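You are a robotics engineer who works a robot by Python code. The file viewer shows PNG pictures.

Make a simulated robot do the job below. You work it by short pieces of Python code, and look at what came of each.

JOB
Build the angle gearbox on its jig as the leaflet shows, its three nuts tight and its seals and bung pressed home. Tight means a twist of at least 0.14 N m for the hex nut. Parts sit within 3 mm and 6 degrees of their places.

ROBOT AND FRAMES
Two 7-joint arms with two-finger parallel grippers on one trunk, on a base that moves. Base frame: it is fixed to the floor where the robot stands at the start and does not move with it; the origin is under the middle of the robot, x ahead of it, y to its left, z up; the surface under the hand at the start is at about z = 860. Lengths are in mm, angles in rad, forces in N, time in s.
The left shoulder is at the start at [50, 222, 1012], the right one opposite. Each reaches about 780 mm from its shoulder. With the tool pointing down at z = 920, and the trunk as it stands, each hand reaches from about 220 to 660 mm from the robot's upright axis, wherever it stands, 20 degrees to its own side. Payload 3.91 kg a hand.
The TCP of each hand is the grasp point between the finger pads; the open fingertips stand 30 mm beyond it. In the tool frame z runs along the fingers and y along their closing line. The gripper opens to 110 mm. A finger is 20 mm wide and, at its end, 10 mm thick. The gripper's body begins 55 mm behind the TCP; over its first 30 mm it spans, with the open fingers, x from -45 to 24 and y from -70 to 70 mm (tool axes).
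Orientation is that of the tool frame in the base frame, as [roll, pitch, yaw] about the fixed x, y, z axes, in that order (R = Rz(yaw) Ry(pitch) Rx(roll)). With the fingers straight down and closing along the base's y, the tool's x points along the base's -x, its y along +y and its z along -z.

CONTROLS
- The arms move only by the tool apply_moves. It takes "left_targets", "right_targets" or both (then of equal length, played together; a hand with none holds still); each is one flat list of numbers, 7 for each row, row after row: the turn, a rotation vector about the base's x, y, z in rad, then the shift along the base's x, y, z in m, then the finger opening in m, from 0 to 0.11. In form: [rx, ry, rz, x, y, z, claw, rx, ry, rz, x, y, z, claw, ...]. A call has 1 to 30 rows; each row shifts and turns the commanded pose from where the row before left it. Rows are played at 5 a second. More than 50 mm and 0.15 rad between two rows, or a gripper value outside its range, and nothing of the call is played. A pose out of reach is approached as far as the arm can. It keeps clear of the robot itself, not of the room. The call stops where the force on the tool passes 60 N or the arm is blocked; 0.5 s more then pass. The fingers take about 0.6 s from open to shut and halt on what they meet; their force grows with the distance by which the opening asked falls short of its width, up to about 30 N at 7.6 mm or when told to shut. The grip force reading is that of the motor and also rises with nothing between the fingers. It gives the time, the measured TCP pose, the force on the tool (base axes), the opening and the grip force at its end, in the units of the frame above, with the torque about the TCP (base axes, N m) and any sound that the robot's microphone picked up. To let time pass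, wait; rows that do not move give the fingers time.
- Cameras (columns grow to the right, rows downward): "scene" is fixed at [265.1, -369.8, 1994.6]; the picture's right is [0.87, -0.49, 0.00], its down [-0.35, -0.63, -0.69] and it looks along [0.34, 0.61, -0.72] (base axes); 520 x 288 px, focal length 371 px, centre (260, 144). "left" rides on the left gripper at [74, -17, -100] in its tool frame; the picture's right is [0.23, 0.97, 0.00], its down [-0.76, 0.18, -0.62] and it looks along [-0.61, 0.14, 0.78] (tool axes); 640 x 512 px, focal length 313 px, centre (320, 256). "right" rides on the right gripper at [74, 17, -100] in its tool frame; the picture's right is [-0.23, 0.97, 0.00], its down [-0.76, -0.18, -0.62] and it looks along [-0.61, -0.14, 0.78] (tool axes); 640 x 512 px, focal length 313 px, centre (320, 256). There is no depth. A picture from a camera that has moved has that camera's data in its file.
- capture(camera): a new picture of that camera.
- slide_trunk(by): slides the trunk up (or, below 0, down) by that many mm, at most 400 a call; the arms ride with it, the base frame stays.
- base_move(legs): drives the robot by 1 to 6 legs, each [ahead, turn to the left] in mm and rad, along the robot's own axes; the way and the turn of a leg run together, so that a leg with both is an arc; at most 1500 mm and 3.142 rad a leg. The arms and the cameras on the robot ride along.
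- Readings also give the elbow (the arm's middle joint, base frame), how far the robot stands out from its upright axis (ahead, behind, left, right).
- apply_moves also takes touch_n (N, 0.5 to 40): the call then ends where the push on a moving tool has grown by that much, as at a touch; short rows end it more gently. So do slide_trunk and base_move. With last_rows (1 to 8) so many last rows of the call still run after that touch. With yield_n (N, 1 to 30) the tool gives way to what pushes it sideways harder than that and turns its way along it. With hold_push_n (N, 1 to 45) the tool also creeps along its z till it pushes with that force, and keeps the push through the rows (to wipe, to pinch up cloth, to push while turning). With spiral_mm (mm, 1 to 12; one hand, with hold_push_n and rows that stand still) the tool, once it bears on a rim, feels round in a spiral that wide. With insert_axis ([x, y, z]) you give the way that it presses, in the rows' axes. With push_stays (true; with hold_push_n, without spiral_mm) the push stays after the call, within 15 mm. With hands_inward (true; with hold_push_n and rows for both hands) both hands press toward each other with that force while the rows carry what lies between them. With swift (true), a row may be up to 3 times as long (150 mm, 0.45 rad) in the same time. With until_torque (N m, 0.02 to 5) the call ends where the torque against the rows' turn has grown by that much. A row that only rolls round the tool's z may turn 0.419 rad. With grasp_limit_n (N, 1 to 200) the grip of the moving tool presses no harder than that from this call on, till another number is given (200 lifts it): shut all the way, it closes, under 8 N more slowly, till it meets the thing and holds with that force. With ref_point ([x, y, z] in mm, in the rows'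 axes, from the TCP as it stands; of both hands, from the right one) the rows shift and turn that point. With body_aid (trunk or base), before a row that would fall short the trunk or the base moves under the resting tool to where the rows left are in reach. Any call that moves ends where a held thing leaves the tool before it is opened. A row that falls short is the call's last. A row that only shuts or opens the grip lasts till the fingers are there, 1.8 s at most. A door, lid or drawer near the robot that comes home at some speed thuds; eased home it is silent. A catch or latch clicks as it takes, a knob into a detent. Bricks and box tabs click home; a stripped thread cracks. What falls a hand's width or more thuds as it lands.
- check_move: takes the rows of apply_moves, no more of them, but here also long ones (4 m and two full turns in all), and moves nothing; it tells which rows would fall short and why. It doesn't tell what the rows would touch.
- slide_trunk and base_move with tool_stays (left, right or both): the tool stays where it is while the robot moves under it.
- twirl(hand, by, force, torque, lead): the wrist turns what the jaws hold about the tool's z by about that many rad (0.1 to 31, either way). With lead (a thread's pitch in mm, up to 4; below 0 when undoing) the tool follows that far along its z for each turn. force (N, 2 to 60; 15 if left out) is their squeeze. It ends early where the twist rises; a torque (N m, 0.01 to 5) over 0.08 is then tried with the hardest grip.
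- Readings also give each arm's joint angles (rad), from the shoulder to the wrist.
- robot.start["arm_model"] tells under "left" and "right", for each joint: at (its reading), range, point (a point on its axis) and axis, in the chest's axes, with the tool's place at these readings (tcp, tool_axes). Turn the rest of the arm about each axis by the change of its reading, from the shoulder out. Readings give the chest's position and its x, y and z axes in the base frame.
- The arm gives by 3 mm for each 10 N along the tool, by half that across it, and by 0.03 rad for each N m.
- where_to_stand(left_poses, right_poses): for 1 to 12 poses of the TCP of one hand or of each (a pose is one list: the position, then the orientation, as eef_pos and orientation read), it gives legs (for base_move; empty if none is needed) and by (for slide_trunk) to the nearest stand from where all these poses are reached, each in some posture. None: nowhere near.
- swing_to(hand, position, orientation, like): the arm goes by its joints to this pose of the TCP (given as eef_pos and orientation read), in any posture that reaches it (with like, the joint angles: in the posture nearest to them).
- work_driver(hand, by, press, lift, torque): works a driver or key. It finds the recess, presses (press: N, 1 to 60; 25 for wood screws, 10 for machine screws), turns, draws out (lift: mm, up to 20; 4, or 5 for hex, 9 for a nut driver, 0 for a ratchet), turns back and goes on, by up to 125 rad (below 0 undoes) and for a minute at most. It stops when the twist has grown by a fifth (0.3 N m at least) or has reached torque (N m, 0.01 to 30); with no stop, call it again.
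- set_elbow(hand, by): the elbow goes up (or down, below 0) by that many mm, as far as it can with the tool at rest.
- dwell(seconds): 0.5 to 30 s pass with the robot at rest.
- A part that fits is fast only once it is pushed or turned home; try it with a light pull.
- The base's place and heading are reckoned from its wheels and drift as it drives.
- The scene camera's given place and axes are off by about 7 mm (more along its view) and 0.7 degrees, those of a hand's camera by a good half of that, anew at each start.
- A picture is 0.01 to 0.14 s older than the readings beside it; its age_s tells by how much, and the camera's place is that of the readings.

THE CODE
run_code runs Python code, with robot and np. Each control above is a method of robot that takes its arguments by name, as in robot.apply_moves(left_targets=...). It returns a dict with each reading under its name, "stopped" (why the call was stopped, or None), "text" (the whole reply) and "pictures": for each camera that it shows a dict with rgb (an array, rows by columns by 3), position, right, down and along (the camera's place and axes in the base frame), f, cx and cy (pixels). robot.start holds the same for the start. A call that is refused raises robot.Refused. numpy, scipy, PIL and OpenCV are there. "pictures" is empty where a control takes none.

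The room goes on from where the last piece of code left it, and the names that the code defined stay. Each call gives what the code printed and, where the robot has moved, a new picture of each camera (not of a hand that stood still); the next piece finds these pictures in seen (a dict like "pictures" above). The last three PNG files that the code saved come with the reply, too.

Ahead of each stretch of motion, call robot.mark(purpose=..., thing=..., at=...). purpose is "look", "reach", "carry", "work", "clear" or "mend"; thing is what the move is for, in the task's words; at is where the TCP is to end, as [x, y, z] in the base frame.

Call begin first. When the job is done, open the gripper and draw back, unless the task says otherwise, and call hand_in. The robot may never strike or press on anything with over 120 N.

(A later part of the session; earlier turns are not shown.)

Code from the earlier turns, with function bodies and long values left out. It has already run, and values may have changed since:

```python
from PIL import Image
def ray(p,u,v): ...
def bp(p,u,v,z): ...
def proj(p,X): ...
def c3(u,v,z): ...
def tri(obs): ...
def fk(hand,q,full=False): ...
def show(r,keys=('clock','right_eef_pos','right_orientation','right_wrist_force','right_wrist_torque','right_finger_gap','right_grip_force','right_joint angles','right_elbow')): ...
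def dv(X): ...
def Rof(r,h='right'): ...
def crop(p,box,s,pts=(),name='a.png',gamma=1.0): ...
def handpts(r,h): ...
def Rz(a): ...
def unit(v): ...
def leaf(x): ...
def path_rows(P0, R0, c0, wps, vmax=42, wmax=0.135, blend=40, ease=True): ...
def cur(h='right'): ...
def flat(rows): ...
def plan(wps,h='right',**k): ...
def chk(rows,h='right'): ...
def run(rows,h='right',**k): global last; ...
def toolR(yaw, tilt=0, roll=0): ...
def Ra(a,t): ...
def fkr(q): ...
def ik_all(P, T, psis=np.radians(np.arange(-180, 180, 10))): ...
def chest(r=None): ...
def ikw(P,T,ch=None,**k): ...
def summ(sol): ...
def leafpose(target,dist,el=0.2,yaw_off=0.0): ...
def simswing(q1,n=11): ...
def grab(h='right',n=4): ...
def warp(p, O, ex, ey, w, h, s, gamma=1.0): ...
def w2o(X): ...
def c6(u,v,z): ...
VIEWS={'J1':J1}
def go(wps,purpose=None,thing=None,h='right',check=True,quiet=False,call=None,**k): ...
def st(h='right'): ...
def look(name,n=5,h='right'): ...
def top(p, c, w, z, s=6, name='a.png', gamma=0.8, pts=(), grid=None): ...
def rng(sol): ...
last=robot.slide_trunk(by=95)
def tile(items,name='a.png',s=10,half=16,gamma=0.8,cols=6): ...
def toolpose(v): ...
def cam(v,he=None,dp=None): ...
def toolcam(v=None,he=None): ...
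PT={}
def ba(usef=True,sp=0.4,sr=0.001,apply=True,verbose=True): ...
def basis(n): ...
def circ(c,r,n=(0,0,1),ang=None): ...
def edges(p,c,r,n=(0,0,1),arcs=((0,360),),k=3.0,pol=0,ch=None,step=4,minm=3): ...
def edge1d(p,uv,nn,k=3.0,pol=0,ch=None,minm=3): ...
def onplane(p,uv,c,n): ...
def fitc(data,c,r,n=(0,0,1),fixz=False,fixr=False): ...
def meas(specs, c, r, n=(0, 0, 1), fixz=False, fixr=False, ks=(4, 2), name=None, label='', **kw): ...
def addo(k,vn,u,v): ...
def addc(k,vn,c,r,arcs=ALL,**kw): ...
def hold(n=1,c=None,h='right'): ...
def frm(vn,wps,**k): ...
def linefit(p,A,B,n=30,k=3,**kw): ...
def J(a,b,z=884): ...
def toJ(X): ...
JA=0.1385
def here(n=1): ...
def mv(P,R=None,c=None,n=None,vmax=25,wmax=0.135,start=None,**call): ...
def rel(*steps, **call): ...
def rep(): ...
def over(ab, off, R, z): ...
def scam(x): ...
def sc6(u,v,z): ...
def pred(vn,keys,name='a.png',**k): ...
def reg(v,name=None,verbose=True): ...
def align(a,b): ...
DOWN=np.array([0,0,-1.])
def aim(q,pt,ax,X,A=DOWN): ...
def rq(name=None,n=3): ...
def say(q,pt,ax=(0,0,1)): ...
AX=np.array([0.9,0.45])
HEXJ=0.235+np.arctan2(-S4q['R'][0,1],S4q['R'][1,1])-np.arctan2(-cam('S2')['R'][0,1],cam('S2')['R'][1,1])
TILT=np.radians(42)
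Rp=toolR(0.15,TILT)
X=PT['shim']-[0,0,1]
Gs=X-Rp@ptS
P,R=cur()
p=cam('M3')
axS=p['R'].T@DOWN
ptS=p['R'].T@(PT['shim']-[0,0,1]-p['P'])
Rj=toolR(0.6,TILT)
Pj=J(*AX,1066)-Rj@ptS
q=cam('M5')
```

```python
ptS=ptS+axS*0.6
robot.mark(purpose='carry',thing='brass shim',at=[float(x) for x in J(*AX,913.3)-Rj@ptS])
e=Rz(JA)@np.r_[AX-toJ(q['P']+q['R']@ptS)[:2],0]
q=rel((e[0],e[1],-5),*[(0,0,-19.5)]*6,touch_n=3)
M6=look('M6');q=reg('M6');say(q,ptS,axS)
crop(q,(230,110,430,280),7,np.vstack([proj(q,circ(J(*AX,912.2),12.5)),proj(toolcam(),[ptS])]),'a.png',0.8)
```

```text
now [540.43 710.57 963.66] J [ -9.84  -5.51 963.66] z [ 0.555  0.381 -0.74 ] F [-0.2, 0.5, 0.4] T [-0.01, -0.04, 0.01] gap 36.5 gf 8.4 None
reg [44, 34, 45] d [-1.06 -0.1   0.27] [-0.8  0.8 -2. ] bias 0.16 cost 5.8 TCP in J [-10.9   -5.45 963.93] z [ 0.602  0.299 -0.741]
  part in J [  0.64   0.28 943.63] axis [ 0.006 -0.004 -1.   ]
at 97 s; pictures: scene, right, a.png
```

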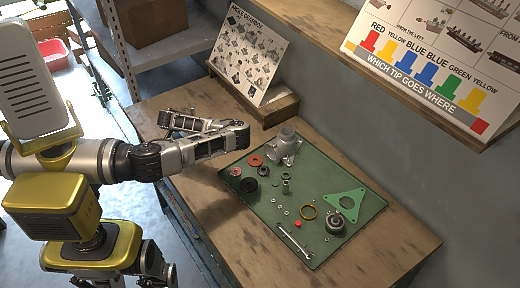

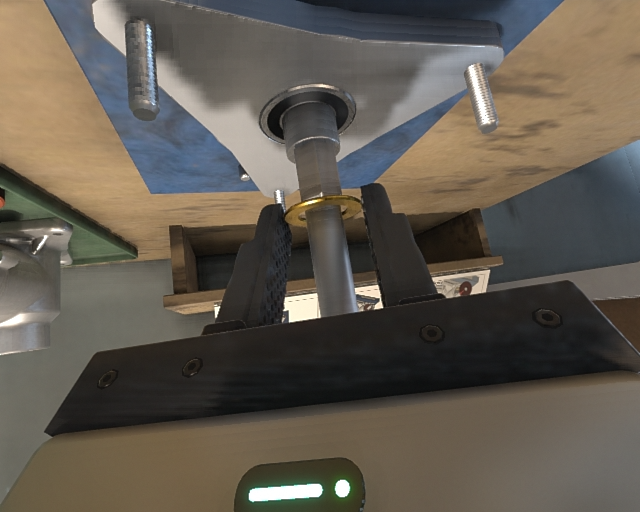

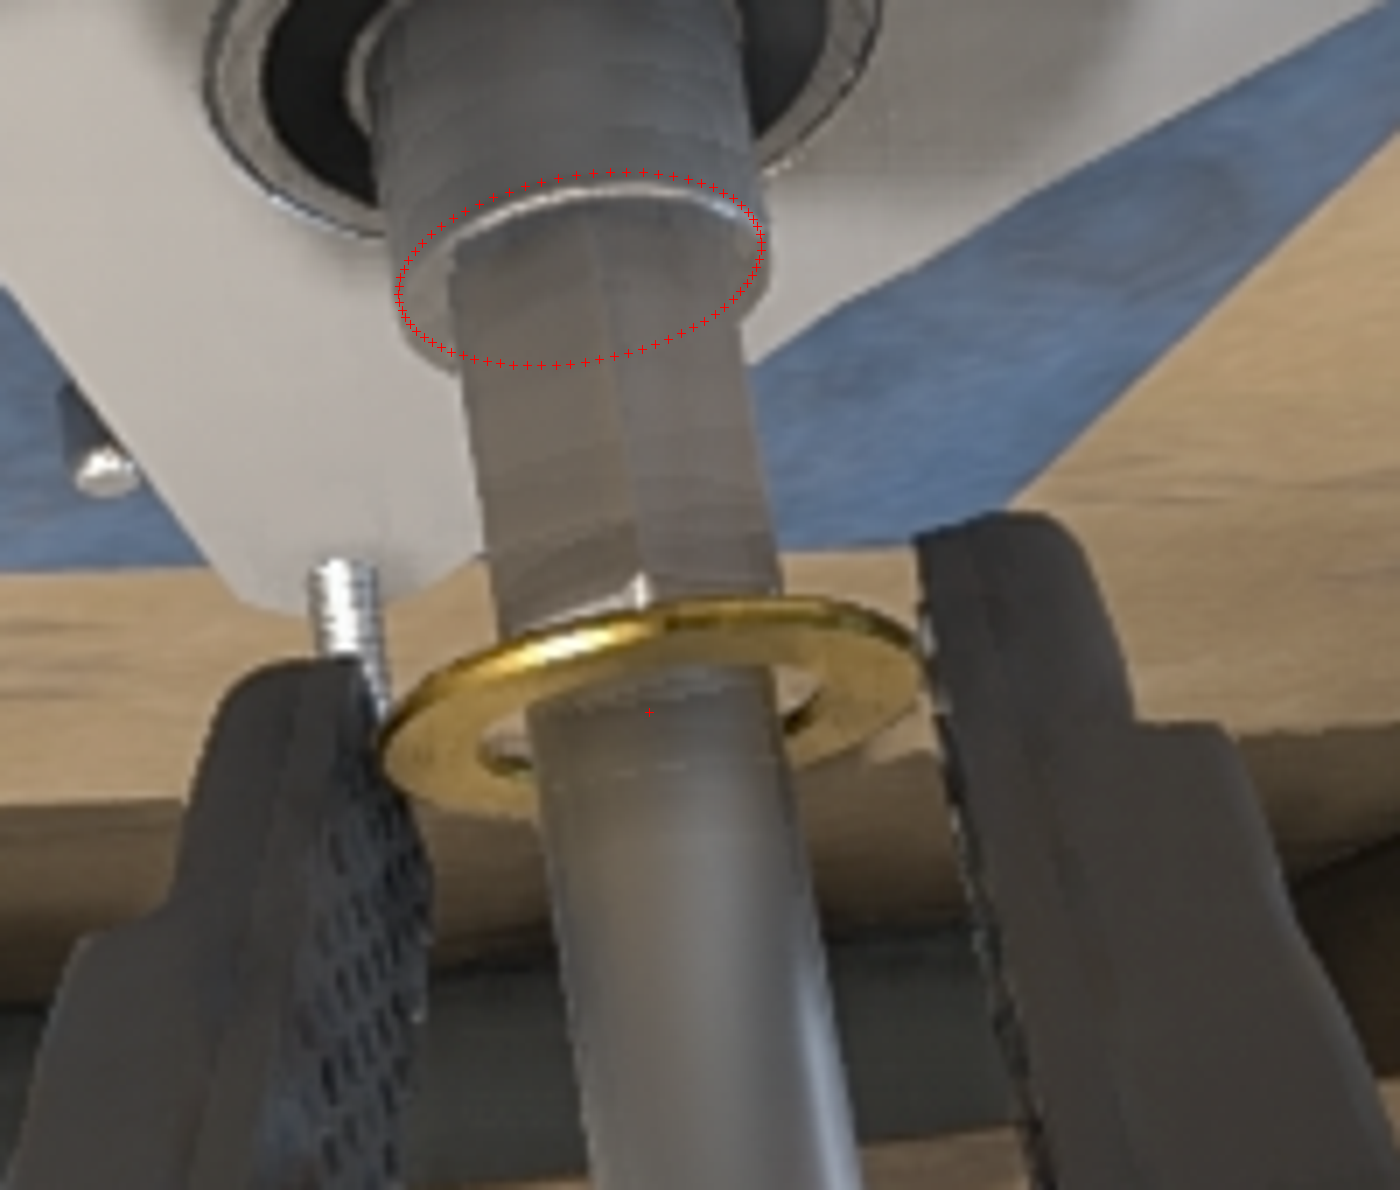

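```python
e=Rz(JA)@np.r_[AX-toJ(q['P']+q['R']@ptS)[:2],0]
q=rel((e[0],e[1],-2),*[(0,0,-4)]*6,(0,0,-2),(0,0,-2),(0,0,-1),touch_n=2)
M7=look('M7');q=reg('M7');say(q,ptS,axS)
crop(q,(230,130,430,300),7,np.vstack([proj(toolcam(),[ptS])]),'a.png',0.8)
```

```text
now [541.09 710.21 960.21] J [ -9.24  -5.96 960.21] z [ 0.555  0.38  -0.74 ] F [-0.3, 0.2, -0.2] T [-0.04, -0.01, 0.0] gap 36.5 gf 8.3 stopped in row 3 (right hand): the force on the tool changed by as much as was asked; the commanded pose now lies on the row's line, as far along as the tool got
reg [43, 31, 46] d [-1.38 -0.01 -0.3 ] [-0.8  0.8 -2.1] bias 0.35 cost 7.6 TCP in J [-10.6   -5.78 959.91] z [ 0.602  0.298 -0.741]
  part in J [  0.95  -0.07 939.61] axis [ 0.006 -0.005 -1.   ]
at 98 s; pictures: scene, right, a.png
```

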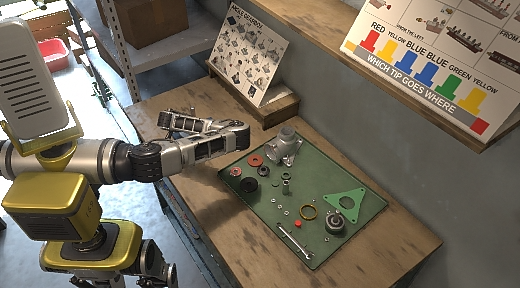

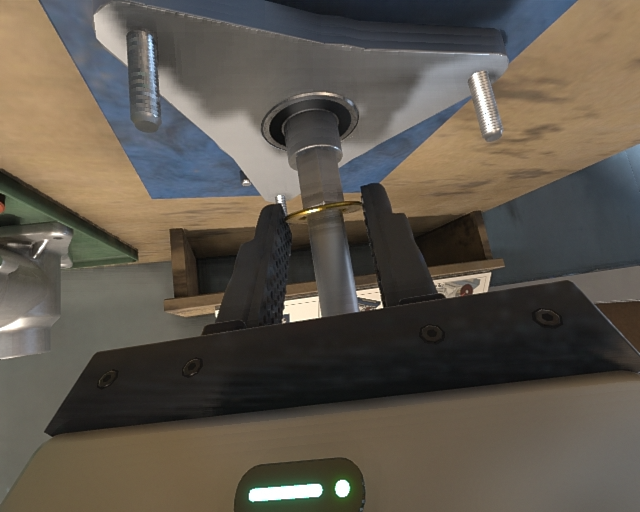

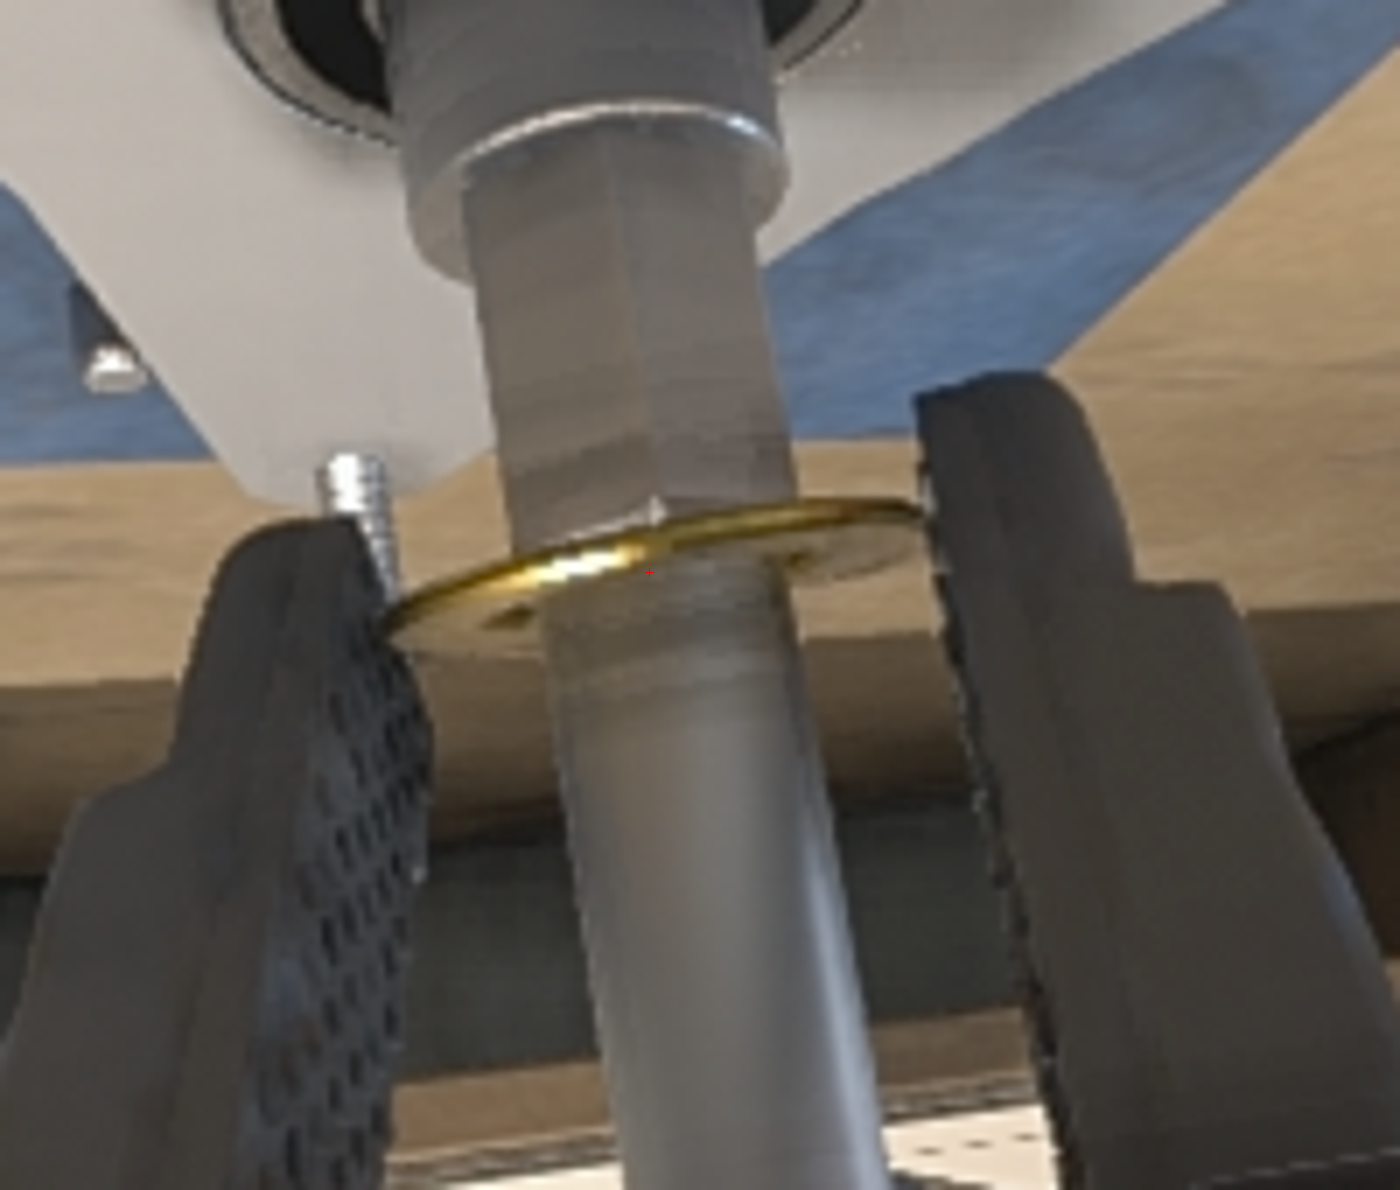

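```python
b=Rz(0.6)@[-1.2,0,0]
q=rel((b[0],b[1],0.3),(0,0,-1),(0,0,-2),*[(0,0,-4)]*5,(0,0,-2),(0,0,-2),(0,0,-1),touch_n=3)
M8=look('M8');q=reg('M8');say(q,ptS,axS)
crop(q,(230,130,430,300),7,np.vstack([proj(toolcam(),[ptS])]),'a.png',0.8)
```

```text
now [539.14 710.15 934.94] J [-11.17  -5.75 934.94] z [ 0.555  0.38  -0.74 ] F [-1.0, -0.4, 0.5] T [0.0, -0.02, 0.0] gap 36.5 gf 7.9 stopped in row 11 (right hand): the force on the tool changed by as much as was asked; the commanded pose now lies on the row's line, as far along as the tool got
reg [33, 28, 48] d [-1.09 -0.46 -0.17] [-1.6  0.3 -1.7] bias 0.29 cost 11.8 TCP in J [-12.32  -6.06 934.77] z [ 0.602  0.298 -0.741]
  part in J [ -0.76  -0.36 914.47] axis [ 0.006 -0.005 -1.   ]
at 101 s; pictures: scene, right, a.png
```

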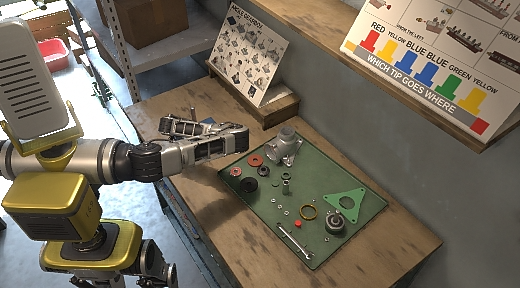

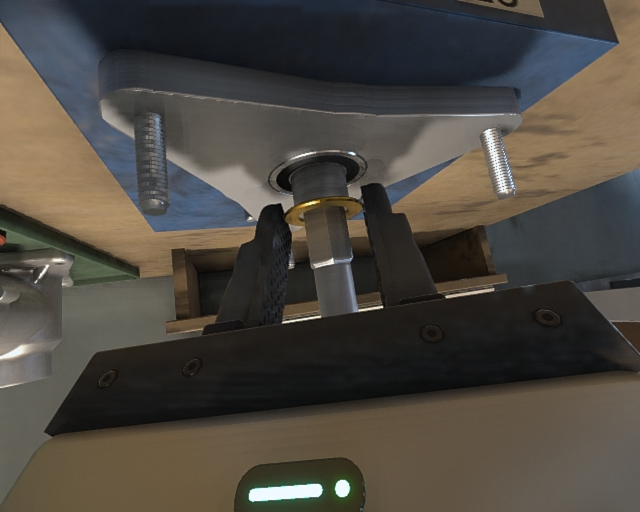

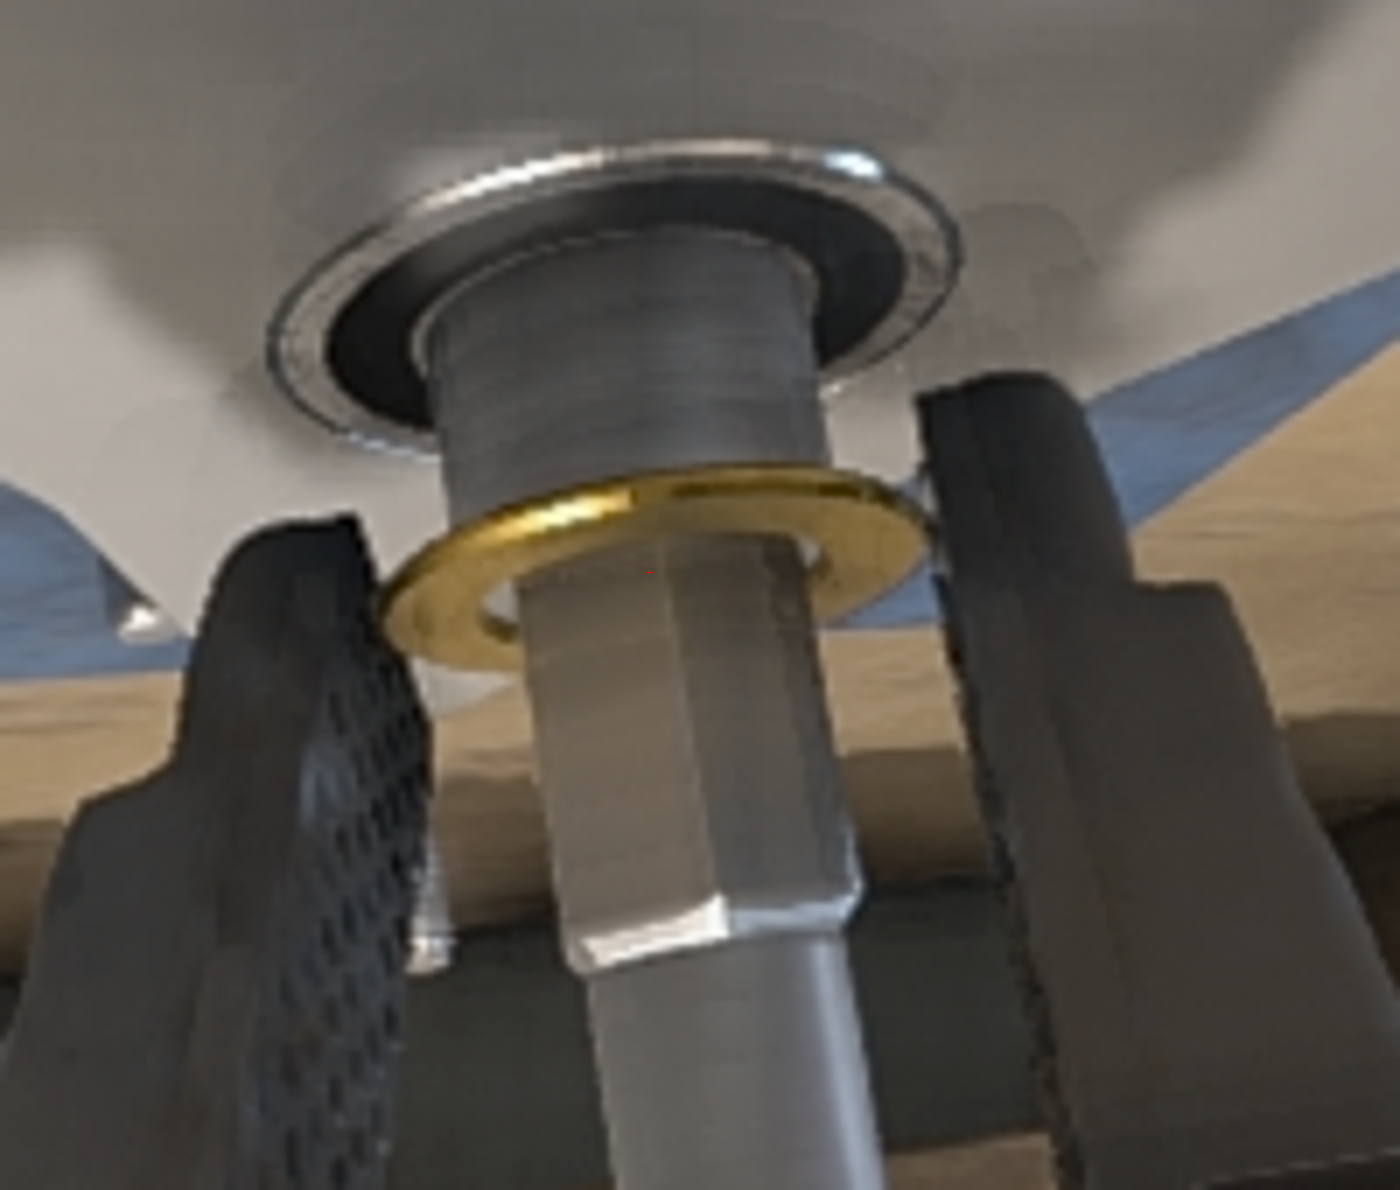

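```python
robot.mark(purpose='clear',thing='brass shim',at=[510.,690.,965.])
run(hold(1,56),grasp_limit_n=200)
ims=[top(cam(v),(721,446),(64,64),887,9.5,None,0.6) for v in ('T1','S1','S2','M1','M4','C3')]
Image.fromarray(np.vstack([np.hstack([np.array(i) for i in ims[:3]]),np.hstack([np.array(i) for i in ims[3:]])])).save('a.png')
```

```text
at 101 s; pictures: scene, right, a.png
```

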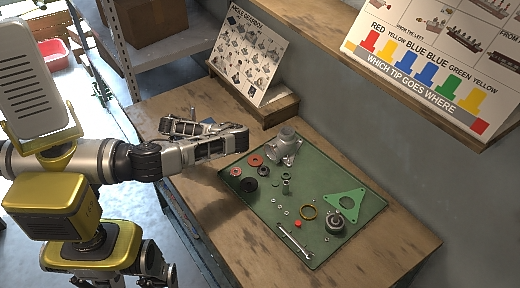

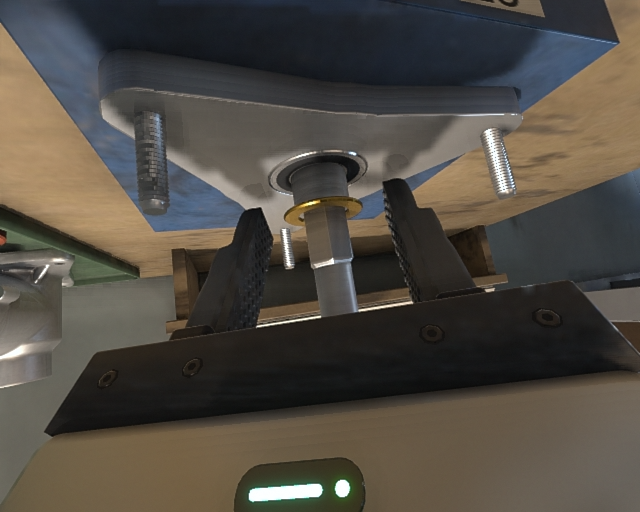

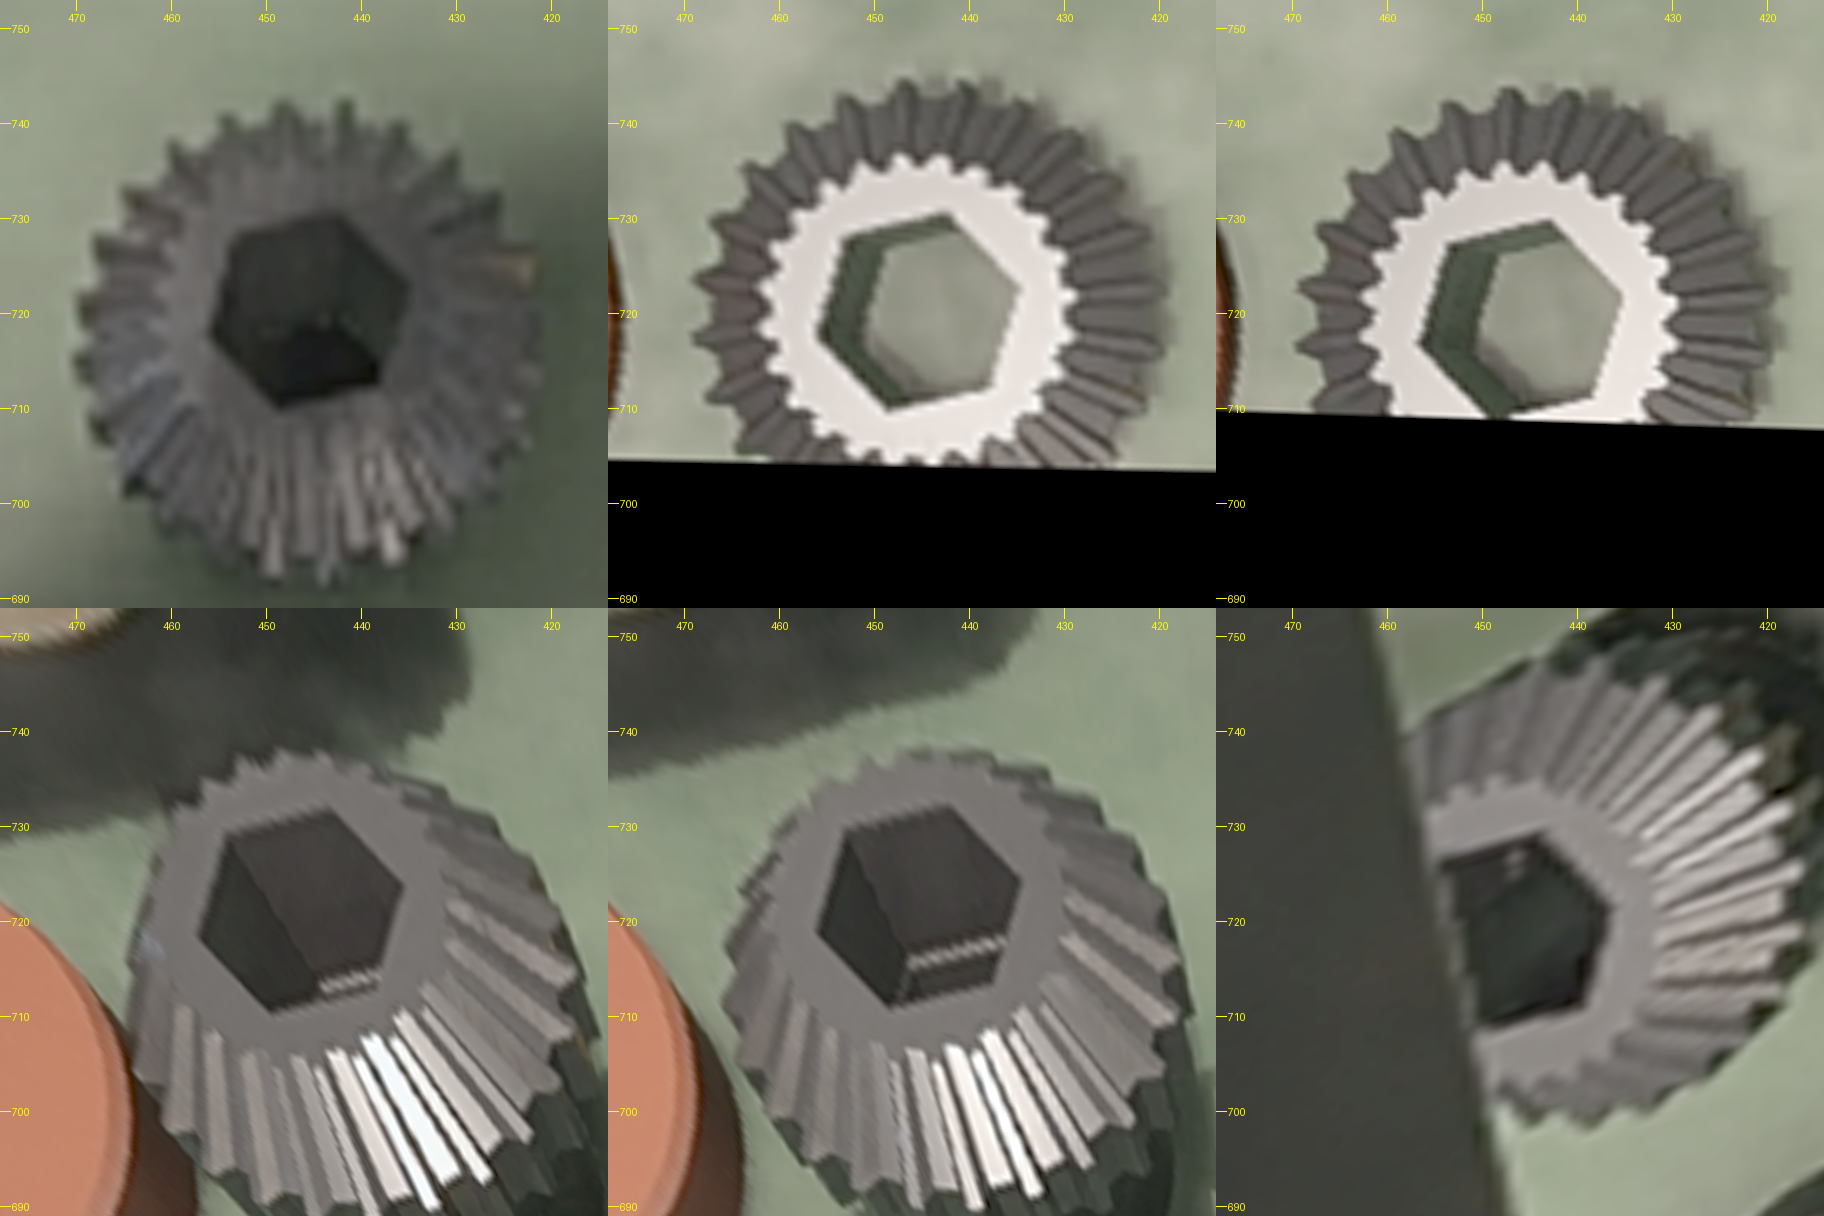

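```python
def hexpts(c,af,a,zs):
    return np.array([[c[0]+af/np.sqrt(3)*np.cos(a+np.pi/6+k*np.pi/3),c[1]+af/np.sqrt(3)*np.sin(a+np.pi/6+k*np.pi/3),z] for z in zs for k in range(6)])
crop(cam('M8'),(280,190,380,290),10,proj(cam('M8'),hexpts(J(*AX),18.2,HEXJ,(920,930,938))),'b.png',0.8)
GC=np.array([720.0,445.3,882.3]);Rp=toolR(0.477,TILT);ptG=np.array([0.5,0,19.5]);Gs=GC-Rp@ptG
P,R=cur();bk=Rz(0.6)@[-38,0,22]
go([(P+bk,None,60),((560,590,990),toolR(0.55,TILT),60),(Gs+[-25,10,75],Rp,60),(Gs+[0,0,35],Rp,60)],'reach','bevel gear',blend=25)
G1=look('G1');q=cam('G1')
crop(q,(220,80,420,250),7,proj(q,np.vstack([hexpts(GC,18.6,0.235,(887.8,)),circ(GC,25.2)])),'a.png',0.7)
```

```text
11 rows: every row is in reach
stop: None t 104.1 P [708.4, 437.8, 931.2] z [ 0.592  0.303 -0.747] y [-0.456  0.89   0.   ] F [0.6, -0.7, -0.3] T [0.02, -0.01, -0.02] gap 60.2 gf 0.1 
   q [1.08, 1.854, -1.806, 2.124, 0.278, -0.698, 1.681] elb [547.3, 164.2, 1255.5] chest z 1231.2
   > right joints allow a turn about the tool's z of: [2.443, -6.283]
at 104 s; pictures: scene, right, b.png, a.png
```

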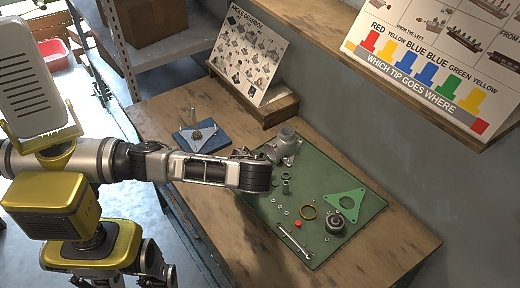

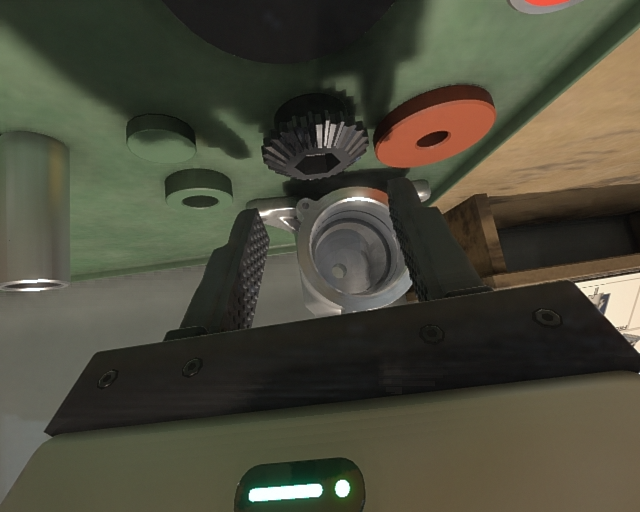

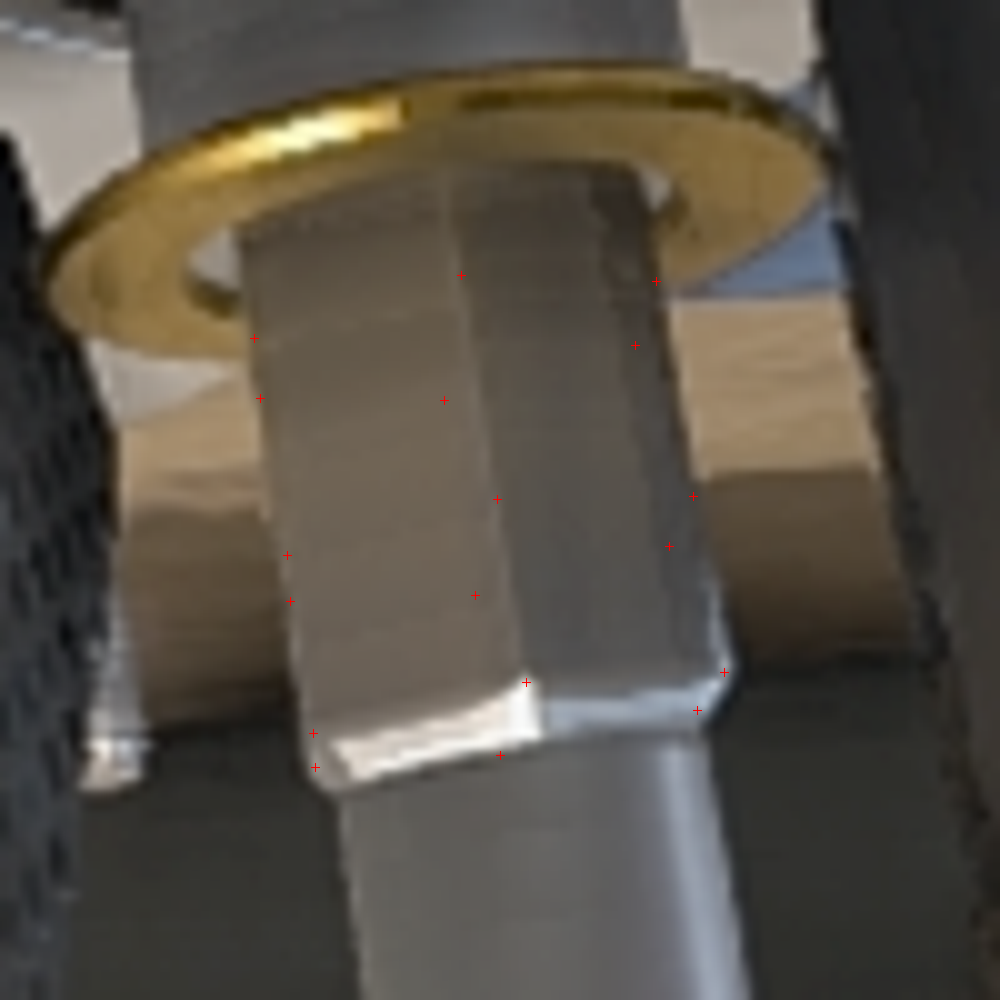

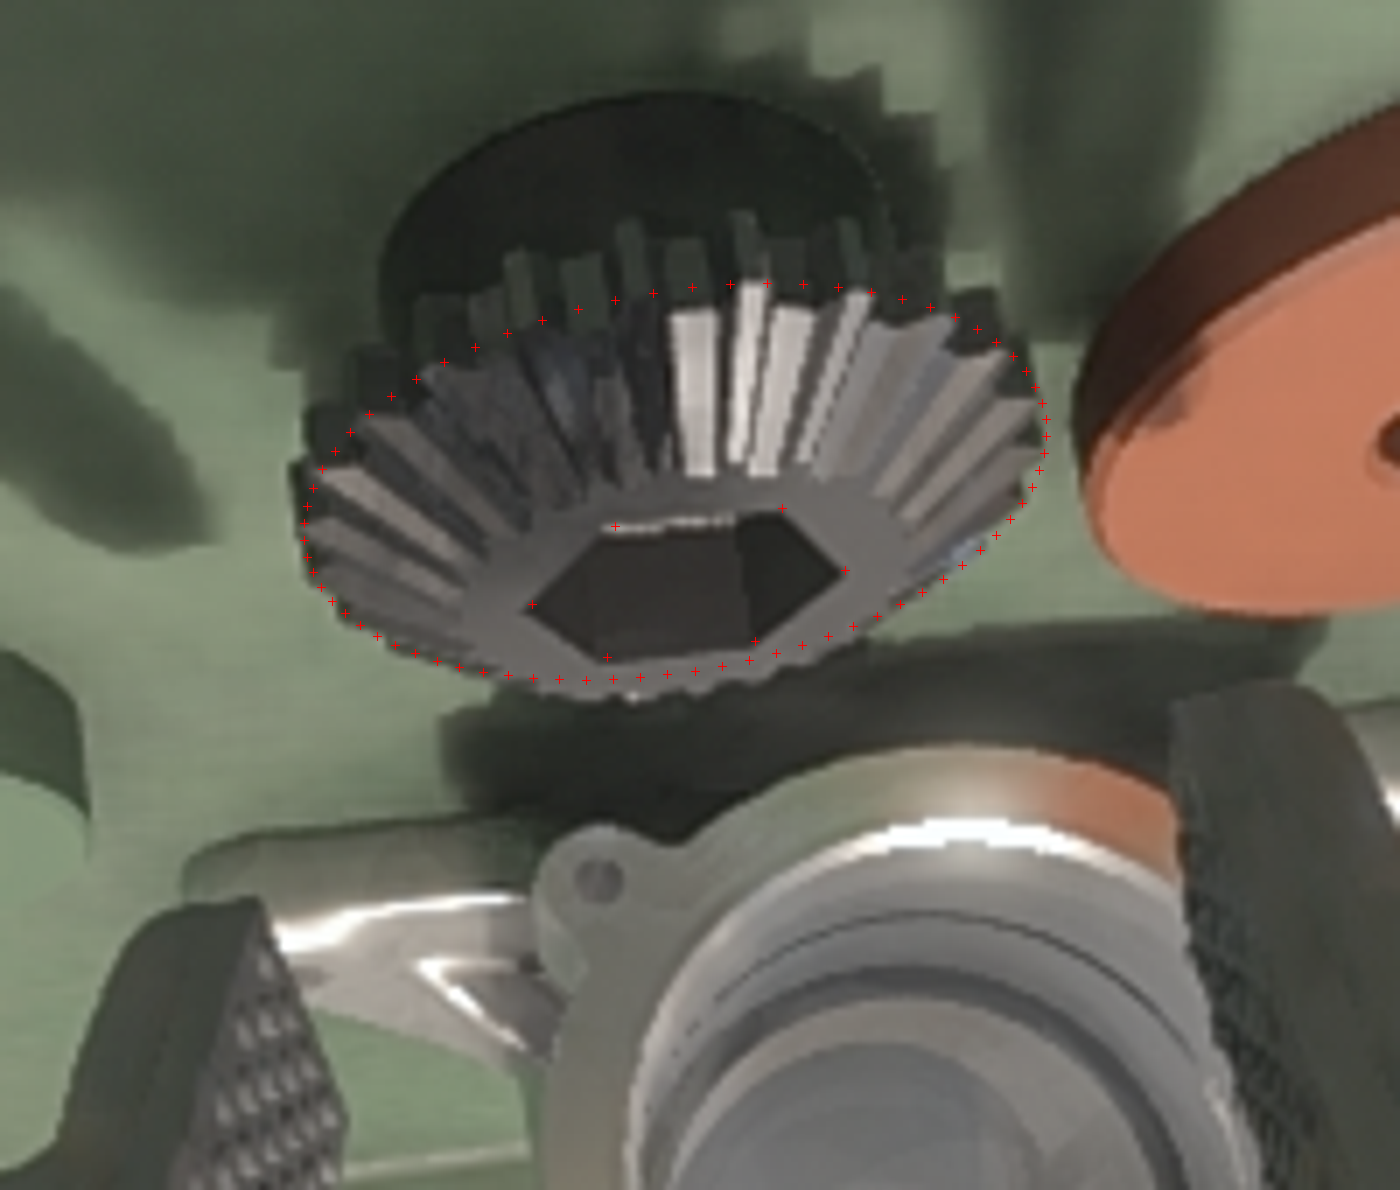

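```python
GC=np.array([720.1,445.1,880.0]);ptG=np.array([1.5,0,21.0]);Gs=GC-Rp@ptG
robot.mark(purpose='reach',thing='bevel gear',at=[float(x) for x in Gs])
q=mv(Gs,Rp,58,vmax=18,start=q)
G2=look('G2');print('gear in tool',q['R'].T@(GC-q['P']))
if abs(last['right_wrist_force'][2])<2:
    rel((0,0,0,0),(0,0,0,0),grasp_limit_n=20)
    G3=look('G3')
    robot.mark(purpose='carry',thing='bevel gear',at=[690.,445.,950.])
    P,R=cur();go([(P+[0,0,25],None,0),(P+[-18,10,60],None,0)],vmax=30,blend=10)
    G4=look('G4')
    Image.fromarray(np.hstack([np.array(crop(cam(v),(250,155,400,255),4.2,[],'b.png',0.6)) for v in ('G2','G3','G4')])).save('a.png')
```

```text
now [708.54 441.34 896.48] J [ 119.49 -295.37  896.48] z [ 0.597  0.3   -0.744] F [0.0, 0.1, -0.8] T [0.0, 0.04, -0.01] gap 58.5 None
gear in tool [ 2.088 -1.812 20.293]
  now [708.11 440.92 896.55] J [ 119.01 -295.73  896.55] z [ 0.6    0.306 -0.739] F [-0.3, -0.7, 0.4] T [0.01, -0.03, 0.0] gap 48.5 gf 17.9 None
4 rows: every row is in reach
stop: None t 107.3 P [690.5, 450.1, 956.2] z [ 0.598  0.303 -0.742] y [-0.457  0.89  -0.005] F [0.1, 0.0, -1.6] T [-0.03, 0.05, -0.01] gap 48.5 gf 17.3 
   q [1.068, 1.888, -1.728, 2.238, 0.337, -0.794, 1.639] elb [540.6, 158.0, 1263.6] chest z 1231.2
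   > right joints allow a turn about the tool's z of: [2.443, -6.283]
at 107 s; pictures: scene, right, b.png, a.png
```

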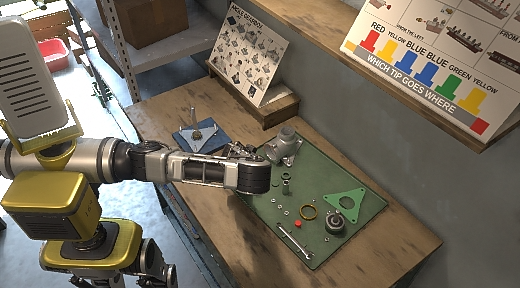

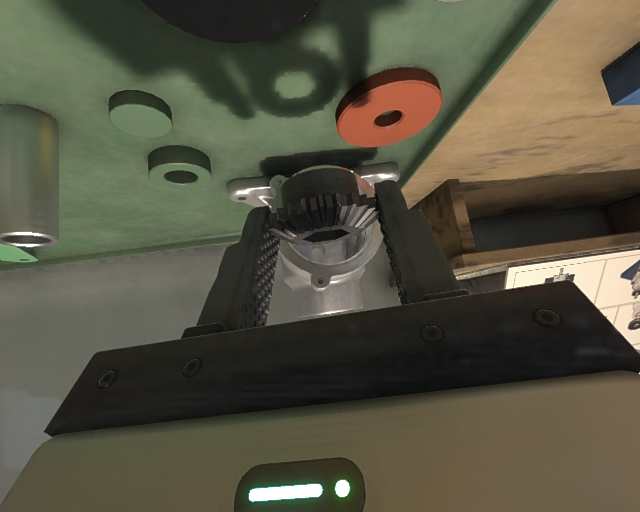

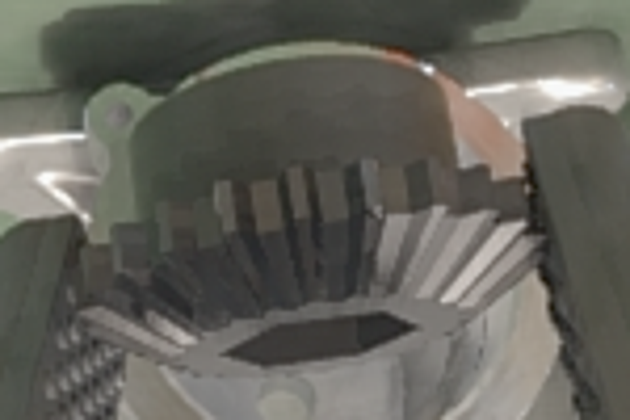

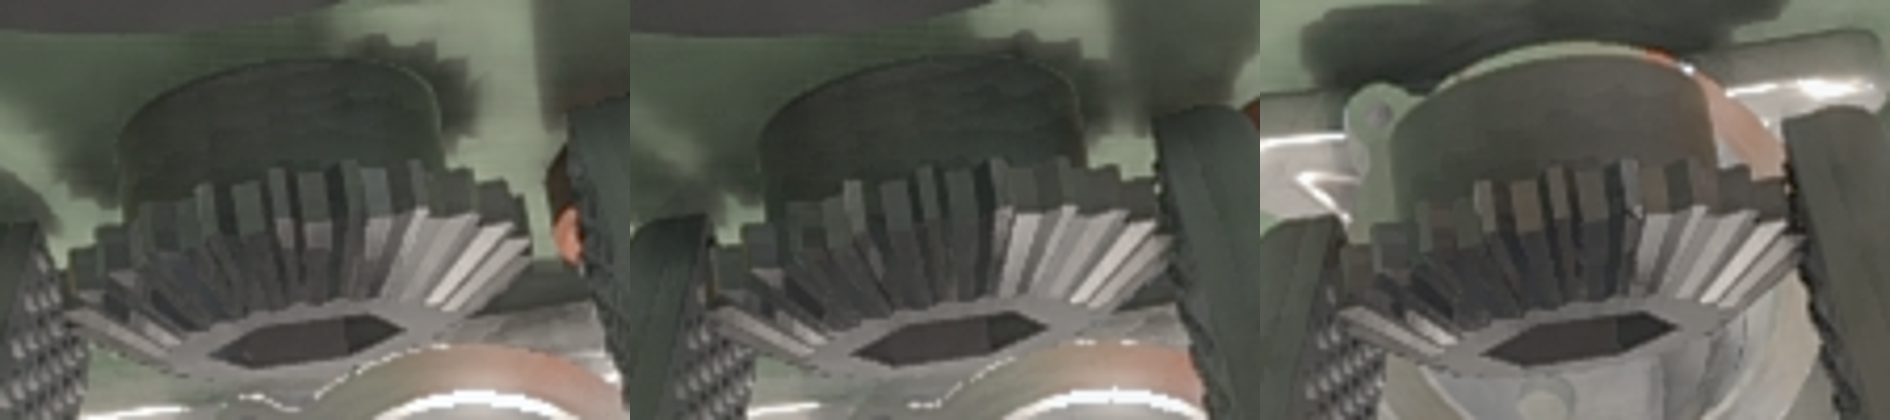

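```python
p=cam('G3');axG=p['R'].T@DOWN;ptG=np.mean([cam(v)['R'].T@(GC-cam(v)['P']) for v in ('G2','G3')],0);ptG[1]=0;print(ptG,axG)
def thex(pt,a,dz=7.8,af=18.6):
    f=unit(np.cross([0,1,0],axG));f*=np.sign(f[2]);l=np.array([0,1.,0]);c=pt-axG*dz
    return np.array([c+af/np.sqrt(3)*(f*np.cos(a+np.pi/6+k*np.pi/3)+l*np.sin(a+np.pi/6+k*np.pi/3)) for k in range(6)])
crop(toolcam('G4'),(295,220,360,250),26,proj(toolcam(),thex(ptG,-0.24)),'b.png',0.7)
Rj=toolR(HEXJ+0.235,TILT);Pj=J(*AX,1056.5+16.8+8)-Rj@ptG
go([((610,570,1110),toolR(0.85,TILT),0),(Pj+[0,-30,18],Rj,0),(Pj,Rj,0)],'carry','bevel gear',blend=25)
G5=look('G5');q=cam('G5');say(q,ptG,axG)
crop(q,(230,90,430,260),7,np.vstack([proj(q,circ(J(*AX,1056.3),7.5)),proj(toolcam(),circ(ptG+axG*16.8,18,axG))]),'a.png',0.8)
```

```text
[ 1.973  0.    20.498] [0.674 0.002 0.739]
11 rows: every row is in reach
stop: None t 109.9 P [545.5, 707.1, 1099.0] z [ 0.253  0.617 -0.745] y [-0.924  0.383  0.003] F [0.0, 0.6, -1.1] T [-0.02, 0.04, 0.0] gap 48.5 gf 18.0 
   q [1.244, 1.203, -1.147, 2.225, 0.977, -1.272, 0.93] elb [614.8, 329.4, 1195.4] chest z 1225.5
   > right joints allow a turn about the tool's z of: [2.094, -4.014]
  part in J [   0.8     1.43 1082.34] axis [-0.009 -0.004 -1.   ]
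at 110 s; pictures: scene, right, b.png, a.png
```

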